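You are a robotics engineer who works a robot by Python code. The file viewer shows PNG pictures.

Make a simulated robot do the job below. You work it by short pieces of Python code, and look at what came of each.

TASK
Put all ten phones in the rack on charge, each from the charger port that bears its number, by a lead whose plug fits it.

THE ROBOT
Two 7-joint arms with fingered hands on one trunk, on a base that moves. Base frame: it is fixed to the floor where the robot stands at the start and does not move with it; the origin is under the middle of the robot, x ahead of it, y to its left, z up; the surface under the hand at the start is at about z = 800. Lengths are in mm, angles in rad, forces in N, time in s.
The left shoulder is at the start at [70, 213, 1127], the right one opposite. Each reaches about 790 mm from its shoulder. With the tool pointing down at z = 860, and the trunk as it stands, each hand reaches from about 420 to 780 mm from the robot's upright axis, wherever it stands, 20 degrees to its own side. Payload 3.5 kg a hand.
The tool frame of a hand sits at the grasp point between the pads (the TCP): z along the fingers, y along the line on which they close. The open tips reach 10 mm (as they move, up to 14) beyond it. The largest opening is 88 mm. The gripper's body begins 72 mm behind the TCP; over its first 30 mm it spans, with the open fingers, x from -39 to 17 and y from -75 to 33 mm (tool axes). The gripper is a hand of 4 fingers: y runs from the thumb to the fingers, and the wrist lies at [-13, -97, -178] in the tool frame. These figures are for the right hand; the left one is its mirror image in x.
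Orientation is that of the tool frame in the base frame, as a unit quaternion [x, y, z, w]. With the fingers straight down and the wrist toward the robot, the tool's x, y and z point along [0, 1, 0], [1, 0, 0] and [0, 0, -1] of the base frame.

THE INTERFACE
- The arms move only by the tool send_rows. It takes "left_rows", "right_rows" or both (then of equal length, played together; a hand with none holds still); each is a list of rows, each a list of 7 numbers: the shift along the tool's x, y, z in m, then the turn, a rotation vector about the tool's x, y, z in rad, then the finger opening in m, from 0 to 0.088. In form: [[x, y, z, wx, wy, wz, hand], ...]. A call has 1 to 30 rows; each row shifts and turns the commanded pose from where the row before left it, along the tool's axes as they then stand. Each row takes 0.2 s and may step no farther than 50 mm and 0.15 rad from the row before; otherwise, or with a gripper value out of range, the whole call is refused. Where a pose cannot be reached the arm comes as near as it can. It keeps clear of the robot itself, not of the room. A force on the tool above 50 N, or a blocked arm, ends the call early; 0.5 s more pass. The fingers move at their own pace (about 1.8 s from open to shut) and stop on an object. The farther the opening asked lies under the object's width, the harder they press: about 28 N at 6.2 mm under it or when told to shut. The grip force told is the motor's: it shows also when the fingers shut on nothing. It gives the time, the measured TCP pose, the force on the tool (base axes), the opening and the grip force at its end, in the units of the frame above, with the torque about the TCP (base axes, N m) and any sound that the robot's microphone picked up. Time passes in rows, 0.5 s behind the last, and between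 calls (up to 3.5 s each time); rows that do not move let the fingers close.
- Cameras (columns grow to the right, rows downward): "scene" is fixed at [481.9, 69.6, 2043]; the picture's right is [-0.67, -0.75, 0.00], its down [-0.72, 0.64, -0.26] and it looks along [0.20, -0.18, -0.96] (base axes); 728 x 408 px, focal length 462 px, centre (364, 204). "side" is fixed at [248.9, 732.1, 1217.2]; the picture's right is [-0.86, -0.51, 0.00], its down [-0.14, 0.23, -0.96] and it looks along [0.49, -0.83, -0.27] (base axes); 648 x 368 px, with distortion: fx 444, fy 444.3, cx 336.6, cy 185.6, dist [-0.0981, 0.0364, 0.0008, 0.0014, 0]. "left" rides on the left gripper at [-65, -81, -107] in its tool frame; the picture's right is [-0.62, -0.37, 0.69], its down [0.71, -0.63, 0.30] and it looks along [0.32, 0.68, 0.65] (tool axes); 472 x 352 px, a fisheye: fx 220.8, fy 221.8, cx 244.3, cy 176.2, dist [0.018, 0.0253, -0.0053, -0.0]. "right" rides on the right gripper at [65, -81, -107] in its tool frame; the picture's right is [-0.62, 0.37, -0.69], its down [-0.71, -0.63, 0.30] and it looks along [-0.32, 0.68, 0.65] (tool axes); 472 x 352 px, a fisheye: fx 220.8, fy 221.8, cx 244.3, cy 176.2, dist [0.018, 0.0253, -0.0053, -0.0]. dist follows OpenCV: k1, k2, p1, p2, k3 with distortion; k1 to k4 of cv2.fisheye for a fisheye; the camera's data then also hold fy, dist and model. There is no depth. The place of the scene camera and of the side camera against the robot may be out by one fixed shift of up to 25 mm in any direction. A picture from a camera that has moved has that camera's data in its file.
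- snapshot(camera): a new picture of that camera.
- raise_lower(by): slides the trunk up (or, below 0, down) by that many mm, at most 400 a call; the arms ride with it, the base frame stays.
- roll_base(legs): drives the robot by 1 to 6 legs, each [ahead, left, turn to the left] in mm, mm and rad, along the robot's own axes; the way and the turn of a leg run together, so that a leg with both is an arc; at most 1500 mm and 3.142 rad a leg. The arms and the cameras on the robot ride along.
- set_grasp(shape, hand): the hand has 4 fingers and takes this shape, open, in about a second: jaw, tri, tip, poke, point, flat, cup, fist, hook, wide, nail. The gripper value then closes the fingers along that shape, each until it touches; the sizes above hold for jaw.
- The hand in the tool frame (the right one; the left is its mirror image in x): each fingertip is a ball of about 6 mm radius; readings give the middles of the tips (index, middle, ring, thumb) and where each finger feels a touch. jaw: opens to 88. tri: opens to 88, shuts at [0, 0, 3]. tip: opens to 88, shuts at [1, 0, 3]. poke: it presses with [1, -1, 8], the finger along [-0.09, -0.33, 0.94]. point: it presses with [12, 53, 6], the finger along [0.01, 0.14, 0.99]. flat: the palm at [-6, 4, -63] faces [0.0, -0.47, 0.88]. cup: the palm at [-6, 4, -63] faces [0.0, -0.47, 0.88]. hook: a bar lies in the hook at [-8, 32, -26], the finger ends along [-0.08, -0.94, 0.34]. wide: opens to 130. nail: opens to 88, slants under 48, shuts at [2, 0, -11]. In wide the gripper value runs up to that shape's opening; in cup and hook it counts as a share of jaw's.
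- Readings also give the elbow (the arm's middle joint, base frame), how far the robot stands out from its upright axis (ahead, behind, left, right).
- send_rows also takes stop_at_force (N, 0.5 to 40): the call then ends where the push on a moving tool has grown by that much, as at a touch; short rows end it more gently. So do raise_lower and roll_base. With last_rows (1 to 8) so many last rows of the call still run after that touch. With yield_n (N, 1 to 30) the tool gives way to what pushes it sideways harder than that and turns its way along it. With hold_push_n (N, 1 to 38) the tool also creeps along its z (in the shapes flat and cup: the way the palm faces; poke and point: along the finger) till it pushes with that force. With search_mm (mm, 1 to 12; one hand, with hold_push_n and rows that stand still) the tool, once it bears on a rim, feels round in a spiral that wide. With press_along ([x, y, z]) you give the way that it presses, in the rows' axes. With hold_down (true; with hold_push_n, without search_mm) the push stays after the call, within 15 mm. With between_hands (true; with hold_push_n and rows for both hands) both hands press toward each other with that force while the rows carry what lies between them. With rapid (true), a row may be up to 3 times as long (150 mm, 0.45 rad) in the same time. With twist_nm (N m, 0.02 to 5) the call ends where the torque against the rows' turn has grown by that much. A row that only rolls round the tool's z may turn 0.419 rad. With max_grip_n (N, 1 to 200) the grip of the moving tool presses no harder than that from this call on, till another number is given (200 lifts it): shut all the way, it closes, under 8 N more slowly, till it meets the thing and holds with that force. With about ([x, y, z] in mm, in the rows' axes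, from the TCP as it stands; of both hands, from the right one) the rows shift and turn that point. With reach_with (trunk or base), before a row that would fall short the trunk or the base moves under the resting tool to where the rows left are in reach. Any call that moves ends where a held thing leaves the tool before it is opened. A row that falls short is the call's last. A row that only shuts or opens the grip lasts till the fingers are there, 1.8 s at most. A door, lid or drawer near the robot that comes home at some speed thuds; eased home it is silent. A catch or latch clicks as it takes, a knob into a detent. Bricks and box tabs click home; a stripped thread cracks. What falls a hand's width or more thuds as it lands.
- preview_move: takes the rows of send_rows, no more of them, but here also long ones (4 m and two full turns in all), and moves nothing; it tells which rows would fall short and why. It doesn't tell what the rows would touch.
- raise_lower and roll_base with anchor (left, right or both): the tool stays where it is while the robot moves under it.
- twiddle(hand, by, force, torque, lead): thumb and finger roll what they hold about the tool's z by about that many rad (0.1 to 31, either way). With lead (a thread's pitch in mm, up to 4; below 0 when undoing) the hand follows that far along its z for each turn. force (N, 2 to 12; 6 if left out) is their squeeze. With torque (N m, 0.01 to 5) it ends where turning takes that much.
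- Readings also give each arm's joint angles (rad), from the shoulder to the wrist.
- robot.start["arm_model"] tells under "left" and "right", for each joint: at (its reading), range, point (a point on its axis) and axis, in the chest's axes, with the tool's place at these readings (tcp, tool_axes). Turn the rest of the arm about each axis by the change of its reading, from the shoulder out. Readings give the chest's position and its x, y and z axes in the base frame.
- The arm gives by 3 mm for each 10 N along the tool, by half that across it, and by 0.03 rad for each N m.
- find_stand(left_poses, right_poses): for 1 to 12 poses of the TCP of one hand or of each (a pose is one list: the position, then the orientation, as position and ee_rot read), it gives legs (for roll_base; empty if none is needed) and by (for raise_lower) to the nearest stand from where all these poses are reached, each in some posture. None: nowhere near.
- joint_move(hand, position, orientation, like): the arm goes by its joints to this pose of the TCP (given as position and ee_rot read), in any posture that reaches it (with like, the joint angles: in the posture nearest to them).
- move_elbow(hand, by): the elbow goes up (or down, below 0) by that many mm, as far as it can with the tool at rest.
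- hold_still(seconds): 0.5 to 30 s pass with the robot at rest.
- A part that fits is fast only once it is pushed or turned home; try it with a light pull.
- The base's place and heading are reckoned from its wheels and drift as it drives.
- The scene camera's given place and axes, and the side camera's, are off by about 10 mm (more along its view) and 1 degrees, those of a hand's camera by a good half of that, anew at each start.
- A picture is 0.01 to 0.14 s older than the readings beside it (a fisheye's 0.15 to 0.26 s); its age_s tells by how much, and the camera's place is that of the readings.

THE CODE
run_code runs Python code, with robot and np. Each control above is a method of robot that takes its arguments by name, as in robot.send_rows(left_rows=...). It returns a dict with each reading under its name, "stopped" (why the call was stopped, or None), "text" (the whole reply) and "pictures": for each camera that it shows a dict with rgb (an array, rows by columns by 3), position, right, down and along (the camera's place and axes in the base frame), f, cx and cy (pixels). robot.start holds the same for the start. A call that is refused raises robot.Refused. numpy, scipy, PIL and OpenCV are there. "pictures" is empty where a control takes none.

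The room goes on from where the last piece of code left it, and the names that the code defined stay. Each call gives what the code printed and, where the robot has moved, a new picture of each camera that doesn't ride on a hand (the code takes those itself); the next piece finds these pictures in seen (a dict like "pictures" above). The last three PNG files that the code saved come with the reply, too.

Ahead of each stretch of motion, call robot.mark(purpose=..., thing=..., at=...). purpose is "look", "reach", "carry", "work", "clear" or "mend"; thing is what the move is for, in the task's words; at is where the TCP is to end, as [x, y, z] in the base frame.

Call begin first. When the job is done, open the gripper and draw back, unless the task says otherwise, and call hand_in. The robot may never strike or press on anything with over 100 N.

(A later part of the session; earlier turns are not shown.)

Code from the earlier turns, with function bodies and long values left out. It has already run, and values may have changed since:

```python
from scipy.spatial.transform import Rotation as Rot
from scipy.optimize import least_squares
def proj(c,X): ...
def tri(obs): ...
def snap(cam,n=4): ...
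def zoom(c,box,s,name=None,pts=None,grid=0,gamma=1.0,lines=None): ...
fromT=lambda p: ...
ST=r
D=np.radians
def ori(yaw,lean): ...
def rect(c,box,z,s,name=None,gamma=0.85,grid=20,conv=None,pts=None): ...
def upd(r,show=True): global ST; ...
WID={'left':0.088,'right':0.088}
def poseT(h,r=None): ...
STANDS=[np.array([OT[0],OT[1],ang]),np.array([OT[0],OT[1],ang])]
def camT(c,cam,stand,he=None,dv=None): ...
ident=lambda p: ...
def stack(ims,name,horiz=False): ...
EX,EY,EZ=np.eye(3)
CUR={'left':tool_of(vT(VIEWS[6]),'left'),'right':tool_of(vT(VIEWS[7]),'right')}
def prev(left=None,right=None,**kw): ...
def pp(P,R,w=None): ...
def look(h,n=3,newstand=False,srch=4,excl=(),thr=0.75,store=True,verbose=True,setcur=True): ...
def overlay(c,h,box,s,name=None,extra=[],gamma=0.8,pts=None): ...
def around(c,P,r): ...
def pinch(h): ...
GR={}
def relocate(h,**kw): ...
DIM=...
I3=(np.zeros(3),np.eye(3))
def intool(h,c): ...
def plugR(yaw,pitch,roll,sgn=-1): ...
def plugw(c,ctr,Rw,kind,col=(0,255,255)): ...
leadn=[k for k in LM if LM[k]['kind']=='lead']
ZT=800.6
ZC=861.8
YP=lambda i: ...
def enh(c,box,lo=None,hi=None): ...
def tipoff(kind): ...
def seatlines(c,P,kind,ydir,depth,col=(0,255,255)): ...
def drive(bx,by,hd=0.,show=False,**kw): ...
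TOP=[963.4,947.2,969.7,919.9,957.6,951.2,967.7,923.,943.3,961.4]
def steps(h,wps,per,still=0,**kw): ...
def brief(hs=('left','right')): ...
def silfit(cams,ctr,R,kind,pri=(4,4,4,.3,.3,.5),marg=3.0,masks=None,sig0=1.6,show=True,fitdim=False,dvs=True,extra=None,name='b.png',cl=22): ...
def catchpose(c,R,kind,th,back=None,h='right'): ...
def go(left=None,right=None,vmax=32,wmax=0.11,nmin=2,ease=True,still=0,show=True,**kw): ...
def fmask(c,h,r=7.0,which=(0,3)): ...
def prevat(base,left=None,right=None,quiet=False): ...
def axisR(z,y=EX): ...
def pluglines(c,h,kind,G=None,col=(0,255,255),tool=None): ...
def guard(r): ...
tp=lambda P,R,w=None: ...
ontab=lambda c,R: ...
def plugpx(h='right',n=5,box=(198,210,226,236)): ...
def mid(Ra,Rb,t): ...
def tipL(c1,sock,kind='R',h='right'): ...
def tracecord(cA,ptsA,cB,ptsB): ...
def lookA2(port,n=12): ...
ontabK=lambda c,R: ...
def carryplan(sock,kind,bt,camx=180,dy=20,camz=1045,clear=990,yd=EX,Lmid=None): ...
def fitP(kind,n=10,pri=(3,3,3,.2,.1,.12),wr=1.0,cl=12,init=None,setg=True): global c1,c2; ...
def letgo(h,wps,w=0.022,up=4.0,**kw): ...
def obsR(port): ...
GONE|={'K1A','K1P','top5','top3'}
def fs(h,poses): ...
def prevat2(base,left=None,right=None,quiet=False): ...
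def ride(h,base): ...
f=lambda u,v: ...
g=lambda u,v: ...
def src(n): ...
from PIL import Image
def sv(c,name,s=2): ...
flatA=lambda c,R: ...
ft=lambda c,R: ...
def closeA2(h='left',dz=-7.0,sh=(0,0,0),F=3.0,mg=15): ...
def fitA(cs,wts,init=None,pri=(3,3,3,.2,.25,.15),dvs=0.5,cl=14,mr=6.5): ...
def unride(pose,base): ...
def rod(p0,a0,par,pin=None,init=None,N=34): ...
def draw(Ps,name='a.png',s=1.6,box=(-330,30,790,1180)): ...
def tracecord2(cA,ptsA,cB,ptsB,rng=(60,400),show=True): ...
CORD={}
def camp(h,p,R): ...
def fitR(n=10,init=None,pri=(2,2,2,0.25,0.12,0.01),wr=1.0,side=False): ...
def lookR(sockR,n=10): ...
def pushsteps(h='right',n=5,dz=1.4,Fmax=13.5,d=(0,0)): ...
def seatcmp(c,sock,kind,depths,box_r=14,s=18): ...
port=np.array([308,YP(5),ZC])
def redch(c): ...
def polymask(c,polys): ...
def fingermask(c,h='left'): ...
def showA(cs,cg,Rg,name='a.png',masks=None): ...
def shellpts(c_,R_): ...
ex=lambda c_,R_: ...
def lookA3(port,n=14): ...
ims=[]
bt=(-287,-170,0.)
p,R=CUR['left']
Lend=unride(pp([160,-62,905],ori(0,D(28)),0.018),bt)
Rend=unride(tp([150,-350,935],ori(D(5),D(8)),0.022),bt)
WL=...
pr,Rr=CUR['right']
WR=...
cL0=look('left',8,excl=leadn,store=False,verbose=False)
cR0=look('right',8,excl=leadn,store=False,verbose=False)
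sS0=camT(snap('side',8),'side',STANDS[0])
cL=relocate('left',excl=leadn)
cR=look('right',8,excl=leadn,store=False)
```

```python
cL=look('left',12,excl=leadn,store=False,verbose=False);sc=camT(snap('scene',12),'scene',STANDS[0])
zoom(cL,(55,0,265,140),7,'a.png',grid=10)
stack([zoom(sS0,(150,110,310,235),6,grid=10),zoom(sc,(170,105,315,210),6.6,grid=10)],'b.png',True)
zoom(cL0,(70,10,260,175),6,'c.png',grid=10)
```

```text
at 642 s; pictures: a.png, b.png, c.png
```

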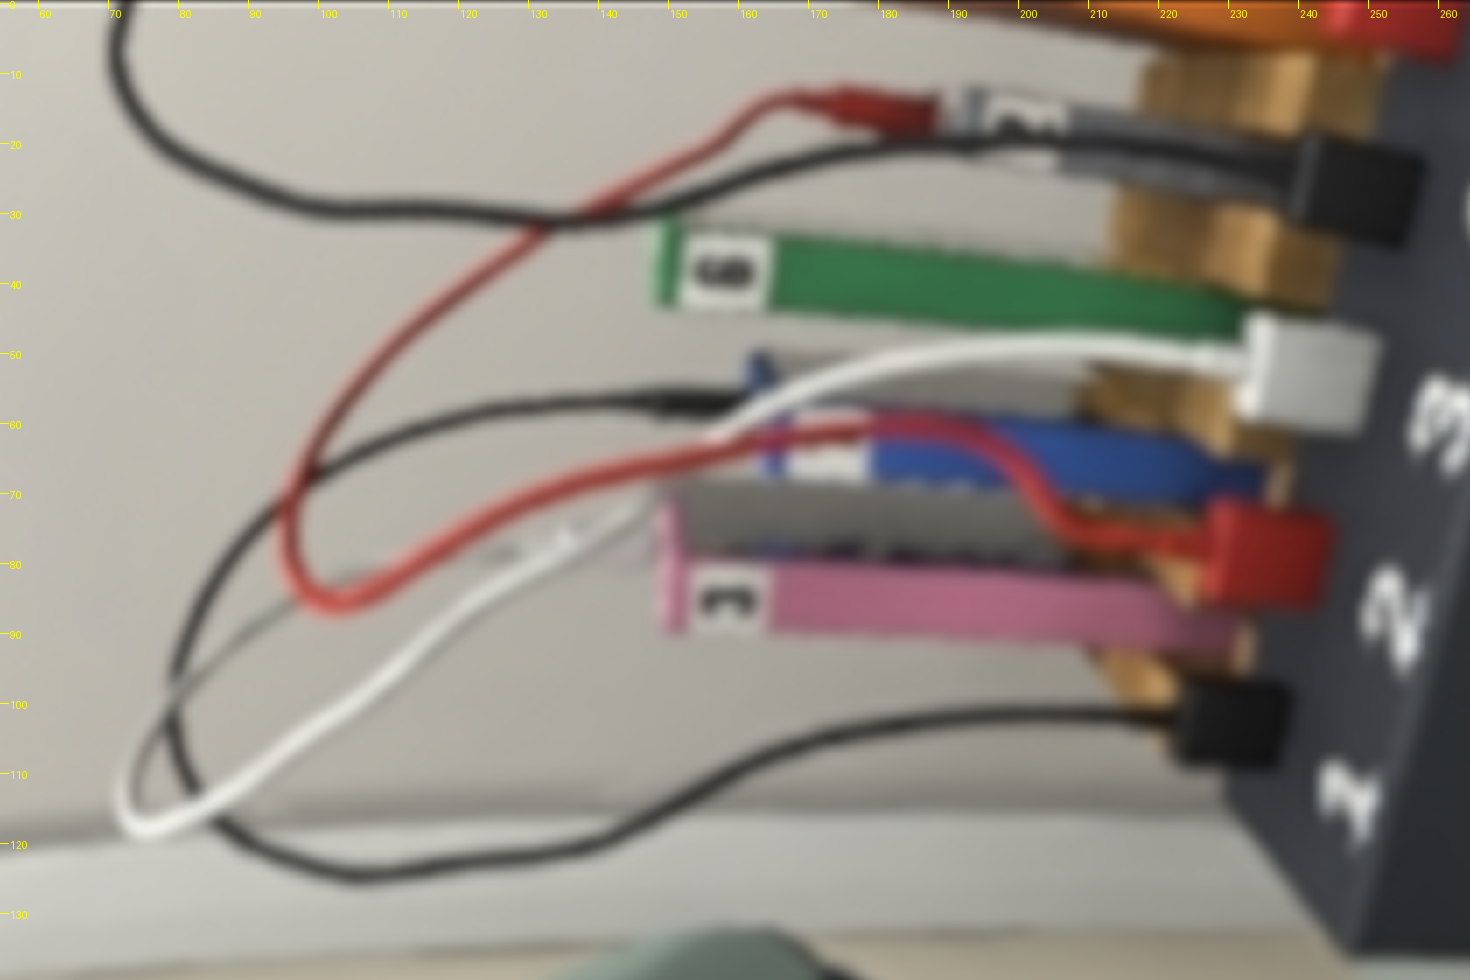

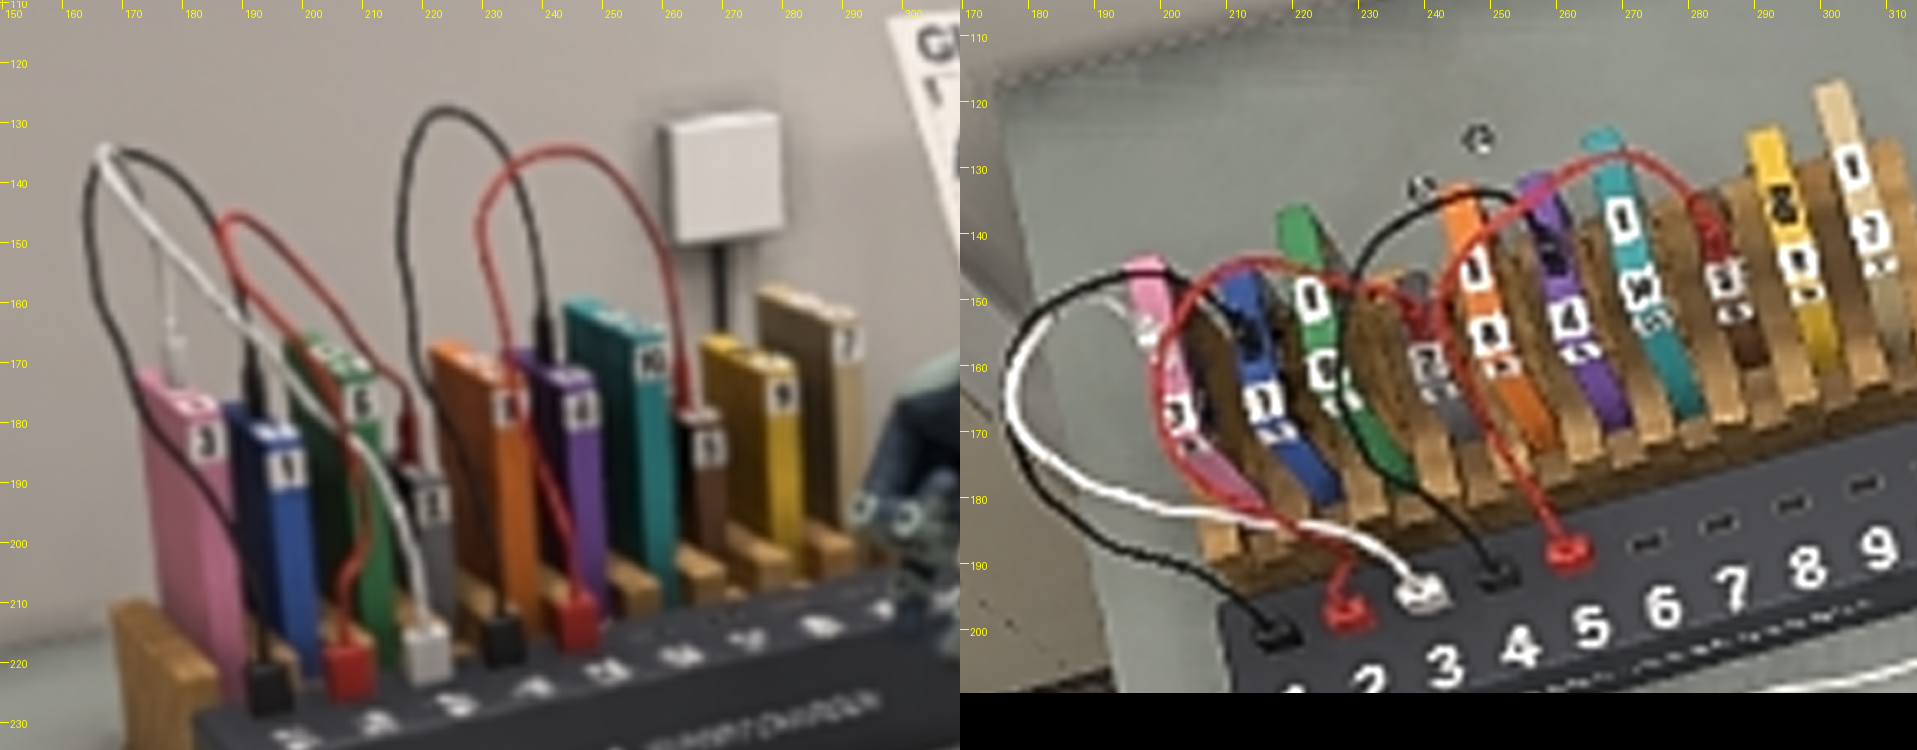

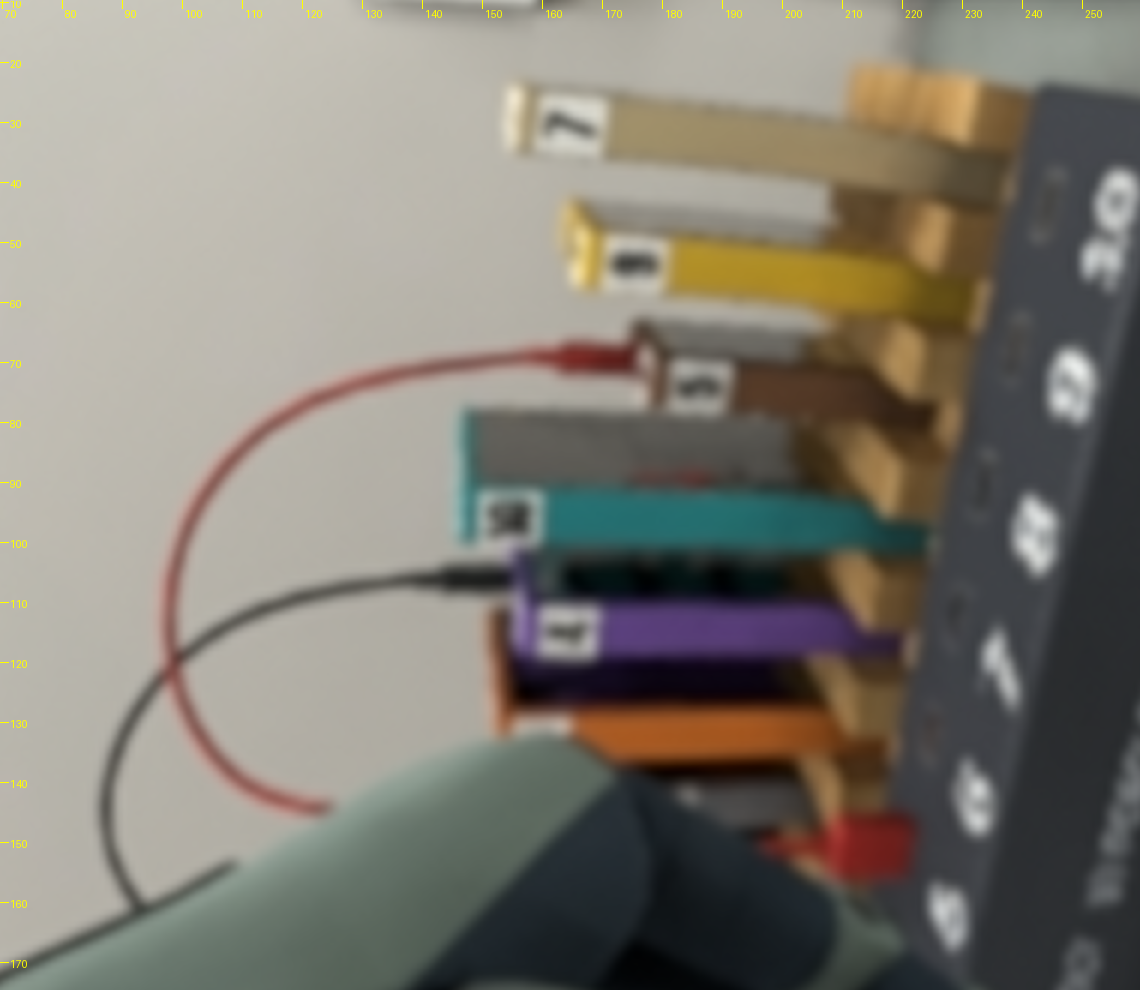

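```python
from scipy.interpolate import CubicSpline
def fitcord(views,a,b,init=None,N=14,L=322):
    "a,b: backs of the two plugs (both cords leave upward); views: (cam, points on the cord, sigma px)"
    a=np.array(a,float);b=np.array(b,float);t=np.linspace(0,1,N)
    if init is None:
        init=a+(b-a)*(0.5-0.5*np.cos(np.pi*t))[:,None];init[:,2]+=125*np.sin(np.pi*t)
    else:
        s=np.r_[0,np.cumsum(np.linalg.norm(np.diff(init,axis=0),axis=1))];init=np.c_[[np.interp(t,s/s[-1],init[:,k]) for k in range(3)]].T
    td=np.linspace(0,1,120)
    def curve(q): P=np.vstack([a,q.reshape(-1,3),b]);return P,CubicSpline(t,P)(td)
    def f(q):
        P,C=curve(q);rs=[]
        for c,pts,sg in views:
            U=proj(c,C);d=np.array(pts,float)[:,None]-U[None,:-1];e=np.diff(U,axis=0);s=np.clip((d*e).sum(-1)/((e*e).sum(-1)+1e-9),0,1);dd=np.linalg.norm(d-s[...,None]*e,axis=2).min(1);rs.append(dd/sg)
        seg=np.linalg.norm(np.diff(P,axis=0),axis=1)
        return np.concatenate(rs+[(seg-L/(N-1))/2.5,np.diff(P,2,axis=0).ravel()/9,(P[1]-a)[:2]/5,(P[-2]-b)[:2]/5])
    s=least_squares(f,init[1:-1].ravel(),max_nfev=60);P,C=curve(s.x);print('cost',round(s.cost,1),'len',np.linalg.norm(np.diff(C,axis=0),axis=1).sum().round());return C
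def A_back(i): return [308,YP(i),ZC+19.5]
def P_back(j): return [400,YP(j),TOP[j-1]+20]
vL={1:[(215,101.5),(195,101.5),(175,104),(160,110),(148,117),(135,121.5),(120,123),(105,124.5),(93,122),(84,115),(79,102),(81,89),(88,77),(98,68),(112,61),(128,57.5),(143,57)],
 2:[(220,77),(209,75),(202,68),(196,63),(185,60.5),(170,62),(150,65.5),(135,69),(122,75),(110,83),(102,86),(97,82),(96,73),(101,61),(112,48),(125,37.5),(140,29),(156,21),(164,14.5)],
 3:[(228,51),(208,48.5),(188,50.5),(172,54.5),(160,60),(145,70),(125,83),(110,95),(95,107),(84,115),(75,118),(72,112),(76,102),(86,92),(100,84)],
 4:[(235,24),(215,20.5),(195,20),(175,21.5),(160,25.5),(148,30),(135,31),(118,29.5),(100,29),(88,25),(77,19),(71.5,10)]}
vS={1:[(193,212),(192,203),(187,193),(180,185),(173,177),(168,166),(165,155),(164,145),(167,136),(172,135),(179,139),(186,148),(190,158)],
 2:[(207,212),(209.5,203),(210.5,195),(208,182),(203,172),(195,164),(188,155),(186,149),(189,145.5),(195,149),(202,158),(209,167),(216,174)],
 3:[(220,207),(217,197),(211,186),(203,177),(195,167),(186,158),(177,149),(170,141),(167,134),(171,138),(175,146),(177,156)],
 4:[(233,208),(229,196),(224,185),(219,173),(217,157),(216.5,143),(219,132),(224,127.5),(231,131),(236,140),(239,152)],
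 5:[(245,203),(243,195),(238,184),(234,170),(231,157),(229.5,148),(233,139),(238,135.5),(244,134.5),(251,138),(257,146),(261,156),(263,168)]}
vC={1:[(214,198),(207,192),(200,190),(192,187),(185,182),(179,174),(177,164),(180,155),(187,149),(196,146),(203,146.5),(209,150)],
 2:[(227,191),(227,188),(221,185),(213,182),(205,176),(200,167),(200,157),(204,149),(211,144.5),(219,145),(227,147),(235,148.5)],
 3:[(235,190),(228,186),(218,184),(205,182),(194,179.5),(184,175),(178,168),(178,160),(183,153),(189,150),(195,152)],
 4:[(248,188),(243,182),(236,176),(230,170),(227.5,162),(228,152),(231,143),(238,137),(246,133.5),(253,134)],
 5:[(259,182),(254,174),(248,167),(244,159),(243,151),(246,143),(253,137.5),(260,132),(267,128.5),(273,128.5),(279,133)]}
v0={4:[(135,106),(120,108),(108,113),(98,121),(91,131),(87,143),(89,154)],5:[(155,69),(140,70.5),(125,74.5),(112,82),(103,93),(98,106),(98,119),(102,131),(110,140),(122,144.5)]}
slot={1:2,2:4,3:1,4:6,5:8}
for k in range(1,6):
    V=[(sS0,vS[k],1.0),(sc,vC[k],0.9)]
    if k in vL: V.append((cL,vL[k],1.2))
    if k in v0: V.append((cL0,v0[k],1.2))
    a_=np.array(A_back(k));b_=np.array(P_back(slot[k]));t=np.linspace(0,1,14);ini=a_+(b_-a_)*(0.5-0.5*np.cos(np.pi*t))[:,None];ini[:,2]+=120*np.sin(np.pi*t);ini[:,1]+=35*np.sin(np.pi*t)
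    CORD[k]=fitcord(V,a_,b_,init=ini);print(k,CORD[k][::10].round().astype(int).tolist())
```

```text
cost 9.3 len 332.0
1 [[308, -80, 881], [308, -80, 909], [311, -75, 936], [317, -61, 960], [323, -48, 984], [331, -43, 1010], [342, -42, 1035], [360, -51, 1054], [379, -70, 1057], [392, -89, 1043], [398, -103, 1020], [400, -109, 992]]
cost 16.1 len 327.0
2 [[308, -110, 881], [310, -116, 908], [312, -124, 932], [310, -119, 960], [314, -110, 986], [324, -95, 1007], [344, -89, 1024], [369, -98, 1031], [390, -113, 1024], [401, -130, 1007], [403, -144, 983], [402, -161, 961]]
cost 49.9 len 349.0
3 [[308, -140, 881], [308, -139, 909], [311, -133, 935], [314, -120, 959], [314, -104, 982], [317, -87, 1004], [317, -85, 1029], [317, -71, 1049], [338, -51, 1060], [364, -47, 1043], [386, -67, 1036], [396, -81, 1011]]
cost 9.8 len 331.0
4 [[308, -170, 881], [312, -169, 909], [320, -164, 934], [327, -156, 960], [330, -150, 987], [334, -151, 1014], [342, -157, 1040], [358, -171, 1058], [375, -191, 1061], [388, -210, 1047], [397, -223, 1024], [400, -229, 997]]
cost 7.8 len 332.0
5 [[308, -200, 881], [314, -200, 908], [326, -197, 933], [336, -192, 959], [344, -189, 985], [354, -191, 1011], [366, -202, 1033], [377, -226, 1041], [390, -250, 1036], [400, -269, 1020], [402, -282, 995], [400, -288, 968]]
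at 642 s; pictures: none, as the robot has not moved
```

```python
cR=look('right',10,excl=leadn,store=False,verbose=False)
onT=lambda c,R:[R[2,2]/0.015,R[2,1]/0.015,(c[2]-ZT-3.7)/0.4]
cW2,RW2=silfit([(cL,1.0),(cR,0.5)],np.array([169.5,-40.6,ZT+3.7]),plugR(0,0,0,1),'A',extra=onT,dvs=0.2,pri=(2,3,3,.2,.1,.1),marg=2.0)
cW1,RW1=silfit([(cL,1.0),(cR,0.5)],np.array([194.6,-40.7,ZT+3.7]),plugR(0,0,0,1),'A',extra=onT,dvs=0.2,pri=(2,3,3,.2,.1,.1),marg=2.0,name='c.png')
rect(cL,(140,275,-110,0),ZT+7,6,'a.png',conv=ident,grid=10,pts=[cW2,cW1])
print(DIM['A'],ST['left_fingertips'],ST['left_width'])
```

```text
ctr [168.67 -41.85 804.42] axis [-0.03  1.    0.02] width dir [1.   0.03 0.01] 
 q [ 0.12 -0.83 -1.25] [ 1.77  1.   -0.61] sd [0.36 0.27 0.38] [0.64 0.54 0.61] dim [ 7.2 15.1 19.2] px [-0.12 -0.01 -0.06  0.2 ] cost 84.2
ctr [194.32 -41.48 804.32] axis [-0.03  1.    0.01] width dir [1.   0.03 0.02] 
 q [ 0.02 -0.28 -0.78] [ 1.8   0.42 -1.4 ] sd [0.37 0.33 0.4 ] [0.84 0.61 0.66] dim [ 7.2 15.1 19.2] px [-0.04  0.01 -0.02  0.08] cost 78.8
((7.2, 15.1, 19.2), (4.5, 12, 8.5)) [[-0.1, 15.5, 3.2], [8.0, -1.8, -40.3], [21.0, -6.0, -46.1], [0.1, -15.9, 2.8]] 16.8
at 642 s; pictures: b.png, c.png, a.png
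```

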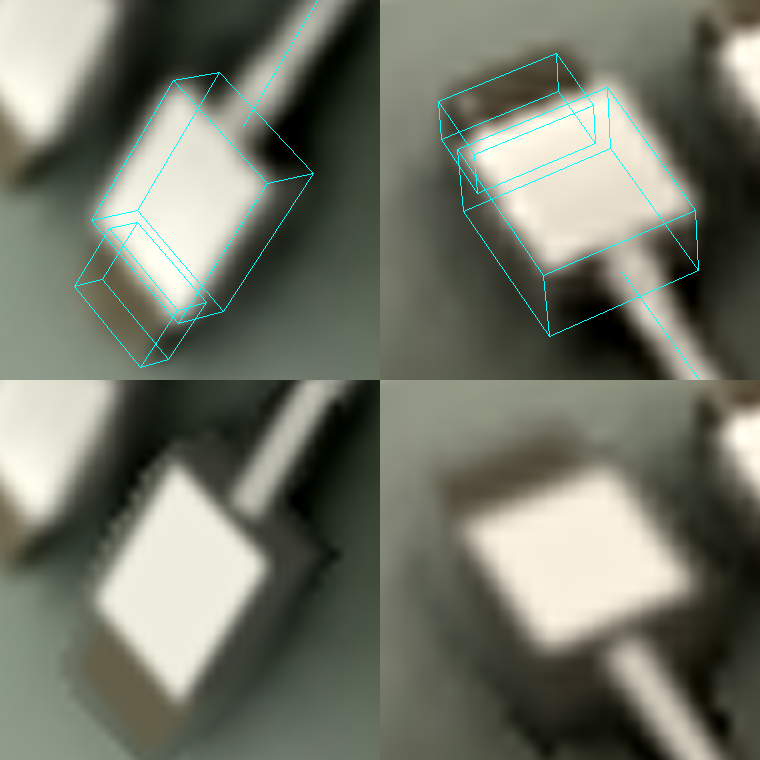

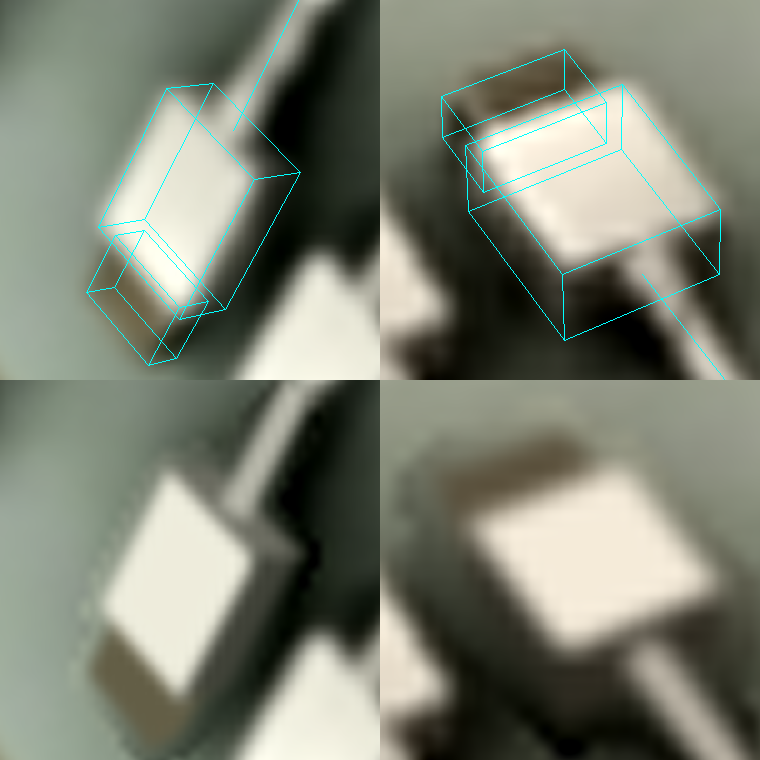

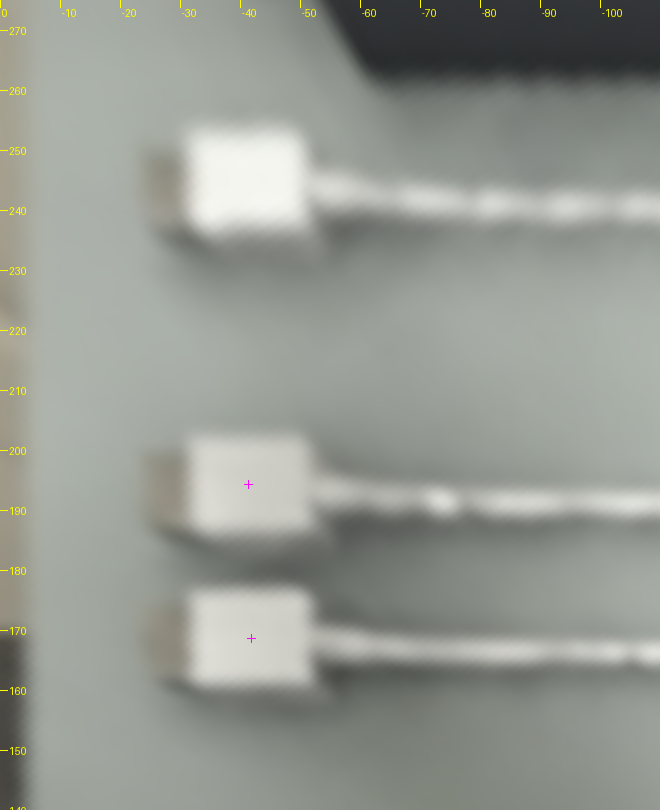

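```python
cW=np.array([168.9,-41.5,ZT+3.7]);RgW=Rot.from_rotvec([0,D(-1.5),0]).as_matrix()@ori(D(1.5),D(36))
Pg=np.array([165.9,cW[1]-5.2,0])
robot.mark(purpose='reach',thing='white lead for phone 6, large plug',at=fromT(Pg+[0,0,ZT+5.6]).tolist())
WL=[pp(Pg+[0,-5,ZT+42],mid(CUR['left'][1],RgW,0.8),0.018),pp(Pg+[0,0,ZT+16],RgW,0.018)]
WR=[tp([160,-335,890],ori(D(0),D(5)),0.022)]
r=prev(left=WL+[pp(Pg+[0,0,ZT+4],RgW)],right=WR)
if 'every row' in r['text']:
    go(left=WL,vmax=26,still=1,max_grip_n=10)
    cL=look('left',8,excl=leadn,store=False);print(ST['left_fingertips'])
    overlay(cL,'left',around(cL,cW+[8,0,6],36),8,'a.png',extra=plugw(cL,cW,RW2,'A')+plugw(cL,cW1,RW1,'A'))
```

```text
5 ['every row is in reach']
t 644.1 stopped: None []
  left T [167.6 -50.5 820.6] F [-0.8 -0.5 -0.2] w 16.8 g 0.1 q [ 1.96 -0.37  0.63  1.85  1.28  0.22  0.38] 
left n 3 inl 3 med 0.33 dv [ 0.13 -1.78  0.7 ] [-1.33 -1.87 -1.21] sd [0.7  0.45 0.38]
  pinch at [166.62 -49.29 817.87] was [165.9 -46.7 816.6] dR [ 0.37 -0.08 -2.42]
[[-0.1, 15.5, 3.2], [8.0, -1.8, -40.3], [21.0, -6.0, -46.1], [0.1, -15.9, 2.8]]
at 644 s; pictures: scene, side, a.png
```

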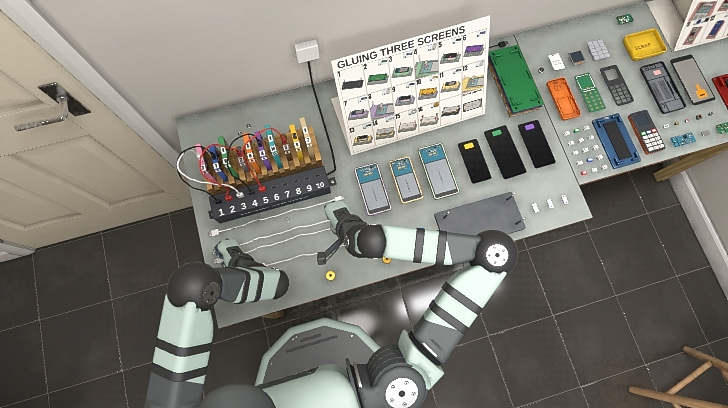

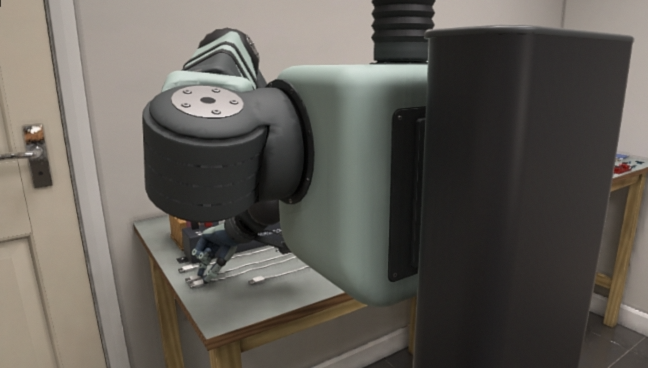

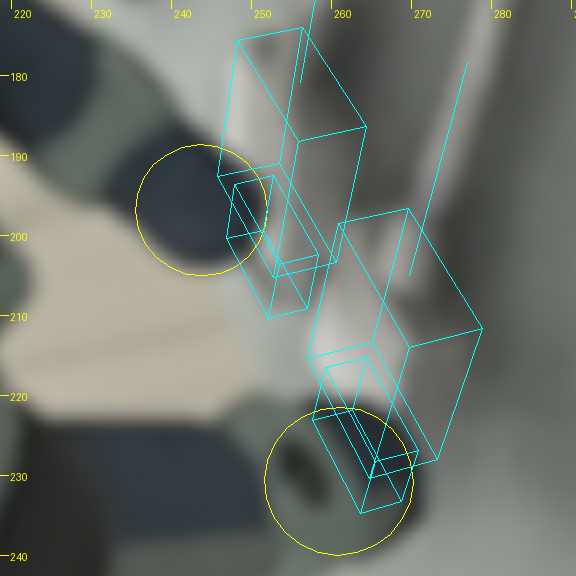

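```python
def closeA3(target,h='left',F=3.0,mg=10,sh=(0,0,0),zt=None):
    "target: pinch x,y"
    zt=ZT if zt is None else zt;R=CUR[h][1];d=R.T@np.array([0,0,-1.]);t=np.array([target[0],target[1],0.])
    steps(h,[pp(t+[0,0,zt+12],R),pp(t+[0,0,zt+6.3],R)],[1,3],stop_at_force=3)
    p0=poseT(h)[0];s=R.T@np.array(sh,float)/1000
    rows=[[*map(float,s),0,0,0,WID[h]]]+[[0,0,0,0,0,0,WID[h]]]*2+[[0,0,0,0,0,0,0.0]]*2
    r=robot.send_rows(**{h+'_rows':rows},hold_push_n=F,press_along=d.tolist(),max_grip_n=mg);WID[h]=0.;upd(r,False);brief([h])
    dp=poseT(h)[0]-p0;CUR[h]=(CUR[h][0]+dp,R);print('moved',dp,ST[h+'_fingertips'])
closeA3([166.0,-46.8],sh=(1.2,0,0))
GR['left']=(np.array([2.6,-0.6,7.8]),np.array([[0.588,0,0.809],[0,1,0],[-0.809,0,0.588]]))
def viewA(name='a.png',extra=[]):
    ct=intool('left',snap('left',10));b_=(228,180,283,240);e=enh(ct,b_)
    stack([zoom(e,b_,9,None,grid=10,gamma=0.8),zoom(e,b_,9,None,gamma=0.8,lines=pluglines(ct,'left','A',tool=I3))]+extra,name,True)
viewA()
```

```text
t 645.3 stopped None [] cmd [ -0.62   2.49 -10.97] read [ -2.08   2.3  -10.1 ] F [-0.27  0.31  0.4 ] g 0.1 left_touch: [-, -, -, [-2.8, -18.2, 10.2]]
t 647.8 stopped: None []
  left T [167.4 -48.  811.2] F [-0.2 -0.2  2.7] w 10.1 g 10.5 q [ 1.93 -0.38  0.6   1.83  1.28  0.23  0.39]  [[-0.4, 9.5, 5.7], -, -, [0.7, -9.2, 2.6]]
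moved [1.92 0.2  0.7 ] [[0.0, 10.7, 3.0], [7.0, -1.8, -48.3], [20.8, -5.3, -54.6], [1.0, -12.2, 2.0]]
at 648 s; pictures: scene, side, a.png
```

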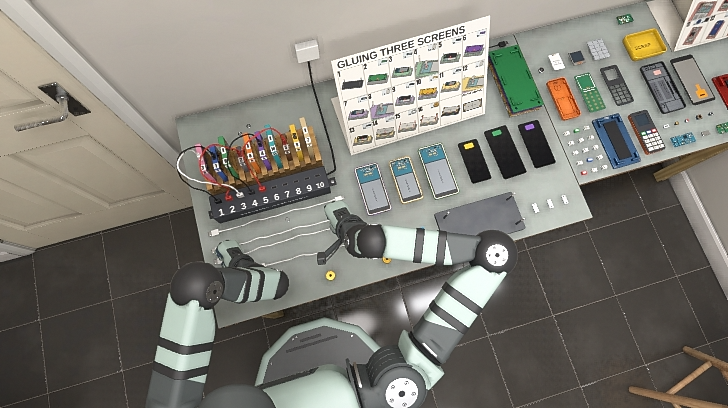

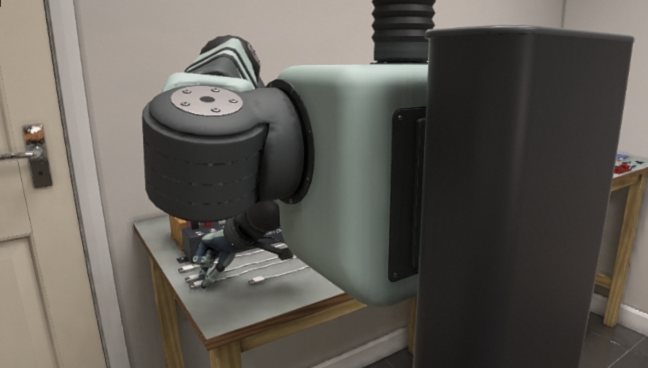

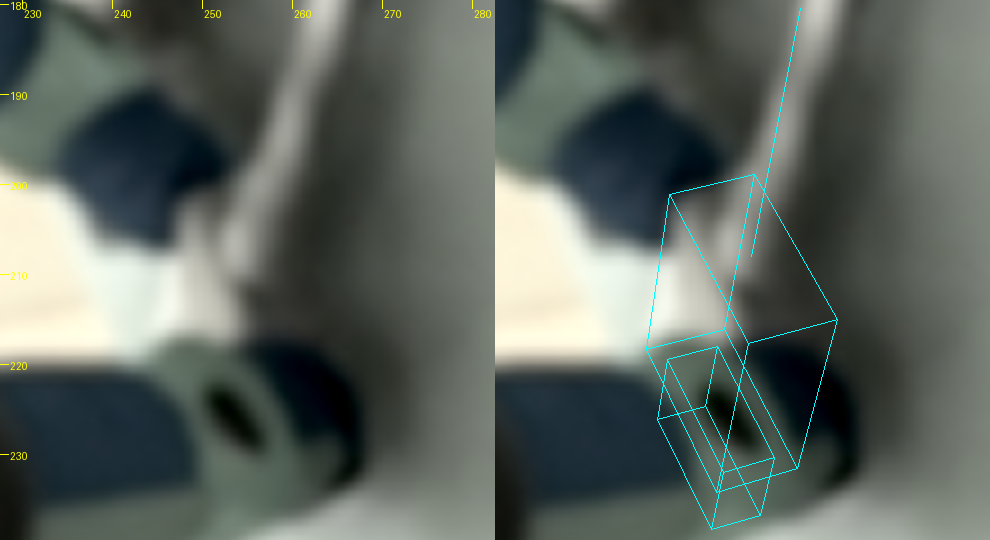

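```python
GONE.update(['W2A','W2P'])
pl=pinch('left');Rl=CUR['left'][1]
robot.mark(purpose='carry',thing='white lead for phone 6',at=fromT([165,-135,1096]).tolist())
WL=[pp(pl+[-0.5,0,14],Rl,0),pp([166,-60,885],ori(0,D(27)),0),pp([165,-115,1000],ori(0,D(14)),0),pp([165,-150,1070],ori(0,D(9)),0),pp([165,-140,1096],ori(0,D(8)),0)]
WR=[tp([152.6,-350,935],CUR['right'][1],0.022),tp([152,-352,932],CUR['right'][1],0.022),tp([154,-356,925],CUR['right'][1],0.022),tp([158,-356,905],ori(D(2),D(6)),0.022),tp([160,-345,885],ori(D(0),D(4)),0.022)]
r=prev(left=WL,right=WR,vmax=24)
```

```text
15 ['every row is in reach']
at 648 s; pictures: scene, side
```

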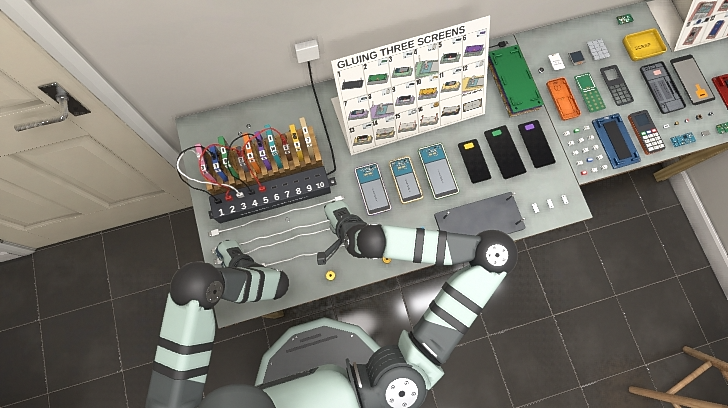

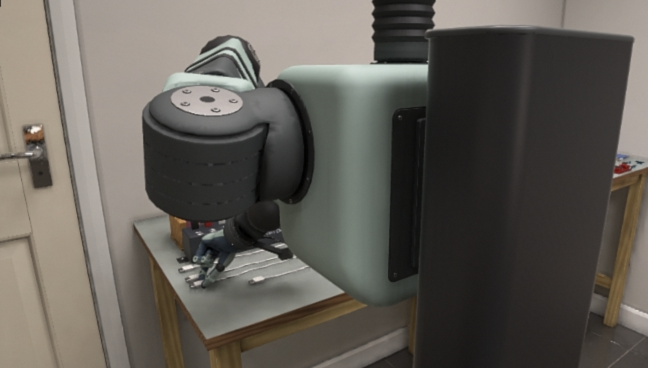

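```python
guard(go(left=WL,right=WR,vmax=24,still=2,max_grip_n=15))
cR=look('right',10,excl=leadn,store=False);cL=look('left',10,excl=leadn,store=False);sS=camT(snap('side',8),'side',STANDS[0])
Image.fromarray(np.hstack([np.clip(cL['rgb'],0,255),np.clip(cR['rgb'],0,255)]).astype(np.uint8)).resize((1888,704),Image.LANCZOS).save('c.png')
print(ST['left_fingertips'])
```

```text
t 651.4 stopped: None []
  left T [ 165.3 -139.4 1098.4] F [-0.1 -0.1 -0.1] w 9.1 g 7.0 q [ 2.63  0.1   1.13  1.9   1.18 -0.28  0.08]  [[-1.1, 8.1, 4.4], -, -, [-0.5, -8.3, 3.0]]
  right T [ 159.2 -346.5  890.1] F [-0.3  0.   0.3] w 20.1 g 0.1 q [ 1.89  0.88  1.19  2.31  1.15  0.57 -0.2 ] 
right n 16 inl 16 med 0.1 dv [-1.19 -2.    0.89] [-1.78  1.8  -6.38] sd [0.3  0.29 0.29]
  pinch at [ 158.5  -347.25  884.28] was [ 159.9  -345.42  883.77] dR [ 2.94 -1.64  2.76]
left n 27 inl 26 med 0.22 dv [ 1.91 -1.46 -0.02] [ 3.55  1.79 -3.66] sd [0.55 0.58 0.46]
  pinch at [ 164.88 -139.6  1094.48] was [ 165. -140. 1096.] dR [ 2.37  0.04 -2.87]
[[-1.2, 10.9, 3.9], [6.8, -1.3, -49.7], [21.3, -2.9, -55.0], [1.0, -12.2, 2.0]]
at 652 s; pictures: scene, side, c.png
```

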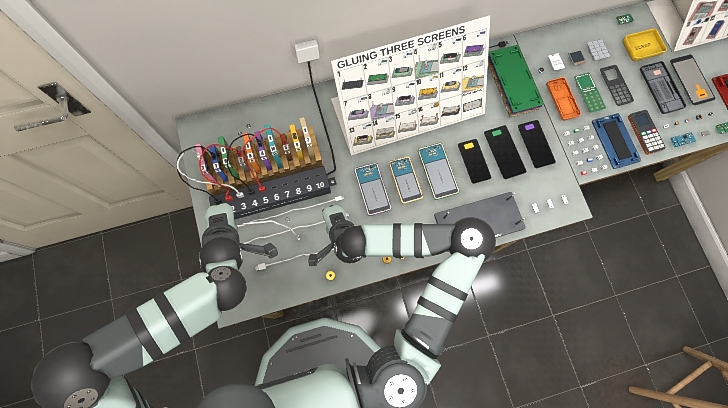

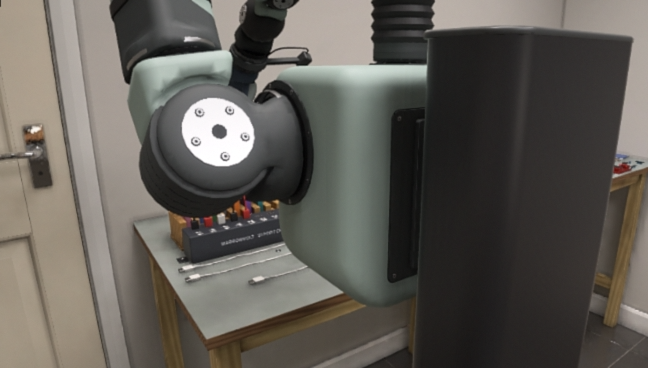

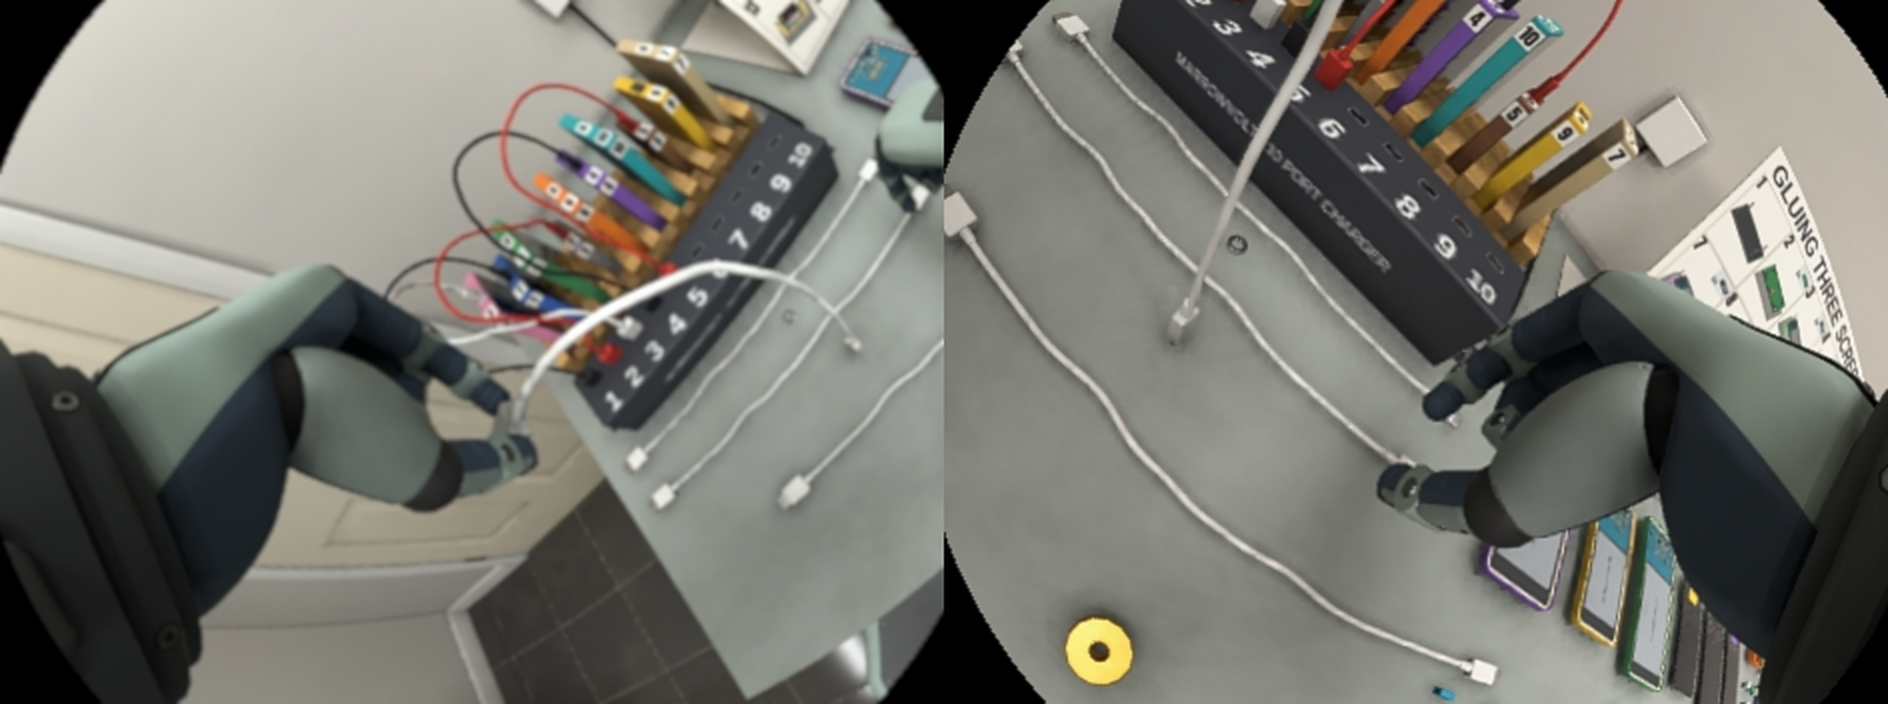

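```python
X0,e=tri([(cL,(851/2,343/2)),(cR,((1184-944)/2,320/2))]);print(X0,e)
ontabW=lambda c,R:[((c+R[:,2]*tipoff('W'))[2]-801.2)/0.8]
for z_ in ([0,-0.15,-1],[0,0.1,-1]):
    cP,Rp_=silfit([(cR,1.0),(cL,1.0)],X0,axisR(z_),'W',extra=None,cl=12,pri=(4,4,4,.3,.3,.3),dvs=0.25)
    print(cP+tipoff('W')*Rp_[:,2])
ims=[]
for c,r_ in((cR,24),(cL,24)):
    b=around(c,cP,r_);ims.append(stack([zoom(enh(c,b),b,440/(b[2]-b[0]),grid=5),zoom(enh(c,b),b,440/(b[2]-b[0]),lines=plugw(c,cP,Rp_,'W'))],None))
stack(ims,'a.png',True)
pR=[((x-944)/2,y/2) for x,y in [(1197,282),(1210,250),(1228,210),(1250,165),(1277,110),(1302,55),(1325,10)]]
pLl=[(x/2,y/2) for x,y in [(847,333),(836,315),(820,298),(798,284),(770,274),(742,268),(715,267),(680,277),(640,295),(600,314)]]
Cd=tracecord2(cR,pR,cL,pLl,(60,300))
```

```text
[ 165.92 -255.54  816.95] [array([-0.1, -0.4]), array([-0.6,  0.1])]
ctr [ 164.8  -255.82  817.  ] axis [ 0.08 -0.   -1.  ] width dir [1.   0.01 0.08] 
 q [-0.28 -1.12 -0.01] [-4.37  8.37 -0.37] sd [0.44 0.59 1.24] [0.82 0.91 1.69] dim [ 6.5 11.7 19.3] px [-0.1   0.05 -0.12 -0.17] cost 57.6
[ 166.06 -255.86  800.39]
ctr [ 165.   -254.96  817.69] axis [ 0.12  0.09 -0.99] width dir [0.99 0.05 0.12] 
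 q [ 0.66 -0.93 -0.68] [-6.68 -0.89 -3.75] sd [0.28 0.59 1.28] [1.2  1.08 1.62] dim [ 6.5 11.7 19.3] px [-0.17  0.07 -0.16 -0.3 ] cost 49.8
[ 166.94 -253.51  801.22]
[[ 164. -255.  851.]
 [ 164. -255.  872.]
 [ 164. -254.  893.]
 [ 165. -253.  912.]
 [ 165. -252.  931.]
 [ 164. -250.  947.]
 [ 165. -249.  959.]]
at 652 s; pictures: b.png, a.png
```

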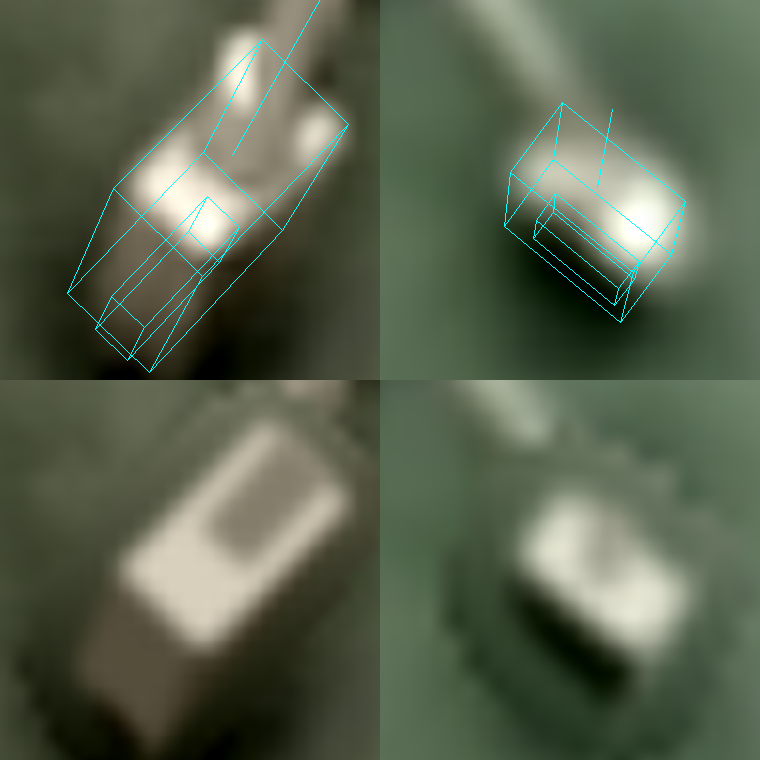

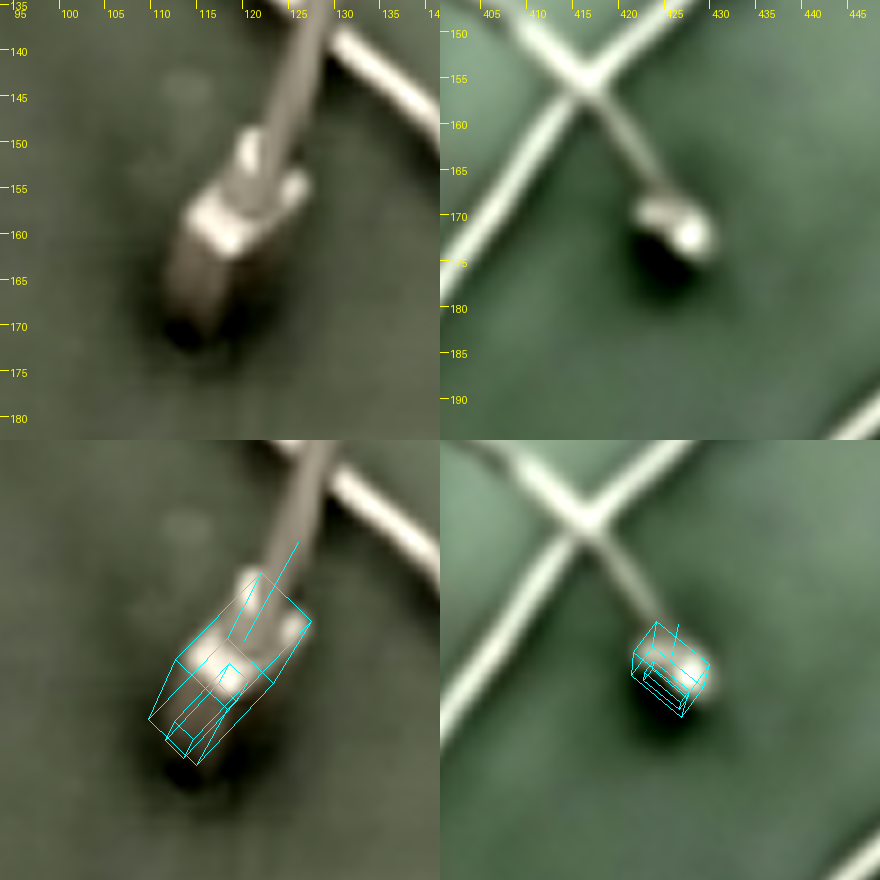

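```python
top_=cP-9.65*Rp_[:,2];Rp_=axisR([0.01,0.0,-1],[1,0.03,0]);cP=top_+9.65*Rp_[:,2];print(cP)
Pn,Rt=catchpose(cP,Rp_,'W',D(68),back=5.0)
robot.mark(purpose='reach',thing='white lead, small plug',at=fromT(Pn).tolist())
WR=[tp(Pn-28*Rt[:,0]-18*Rt[:,2],Rt,0.022),tp(Pn-11*Rt[:,0]-3*Rt[:,2],Rt,0.021),tp(Pn,Rt,0.021)]
r=prev(right=WR)
def catchfit(cP,Rp_,kind,pri=(2,2,2,.08,.08,.1),extra=None):
    global cR,cL
    cR=look('right',12,excl=leadn,store=False,verbose=False);cL=look('left',12,excl=leadn,store=False,verbose=False)
    c_,R_=silfit([(cR,1.0),(cL,1.0)],cP,Rp_,kind,extra=extra,cl=12,pri=pri,dvs=0.25,masks=[fmask(c,'right',6.8) for c in (cR,cL)])
    p,R=CUR['right'];print('pinch point in tool',R.T@(c_-5*R_[:,2]-p),'axis',R.T@R_[:,2],'wdir',R.T@R_[:,1],'first fit',R.T@(cP-5*Rp_[:,2]-p),'tips',ST['right_fingertips'][0],ST['right_fingertips'][3])
    ims=[]
    for c,r_ in((cR,24),(cL,24)):
        b=around(c,c_,r_);ims.append(stack([zoom(enh(c,b),b,440/(b[2]-b[0]),grid=5,gamma=0.8),overlay(enh(c,b),'right',b,440/(b[2]-b[0]),extra=plugw(c,c_,R_,kind))],None))
    stack(ims,'a.png',True);return c_,R_
if 'every row' in r['text']:
    go(right=WR,vmax=16,still=2)
    cP2,Rp2=catchfit(cP,Rp_,'W',extra=ontabW)
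```

```text
[ 163.97 -255.8   817.59]
6 ['every row is in reach']
t 653.9 stopped: None []
  right T [ 165.3 -256.5  825.2] F [ 0.3  0.  -0.4] w 20.1 g 0.1 q [ 1.54  0.83  1.2   2.17  0.6   0.72 -0.48] 
ctr [ 162.93 -255.77  818.09] axis [-0.05  0.13 -0.99] width dir [ 1.   -0.01 -0.06] 
 q [ 0.06 -1.03 -0.51] [3.66 7.66 2.5 ] sd [0.23 0.59 0.63] [2.21 0.87 1.23] dim [ 6.5 11.7 19.3] px [-0.    0.06 -0.15 -0.04] cost 73.2
pinch point in tool [ 1.05 -3.13  0.82] axis [-0.25 -0.06  0.97] wdir [-0.06  1.    0.05] first fit [ 1.46 -2.4   1.47] tips [-0.3, 16.6, 4.2] [0.0, -18.5, 3.7]
at 654 s; pictures: scene, side, b.png, a.png
```

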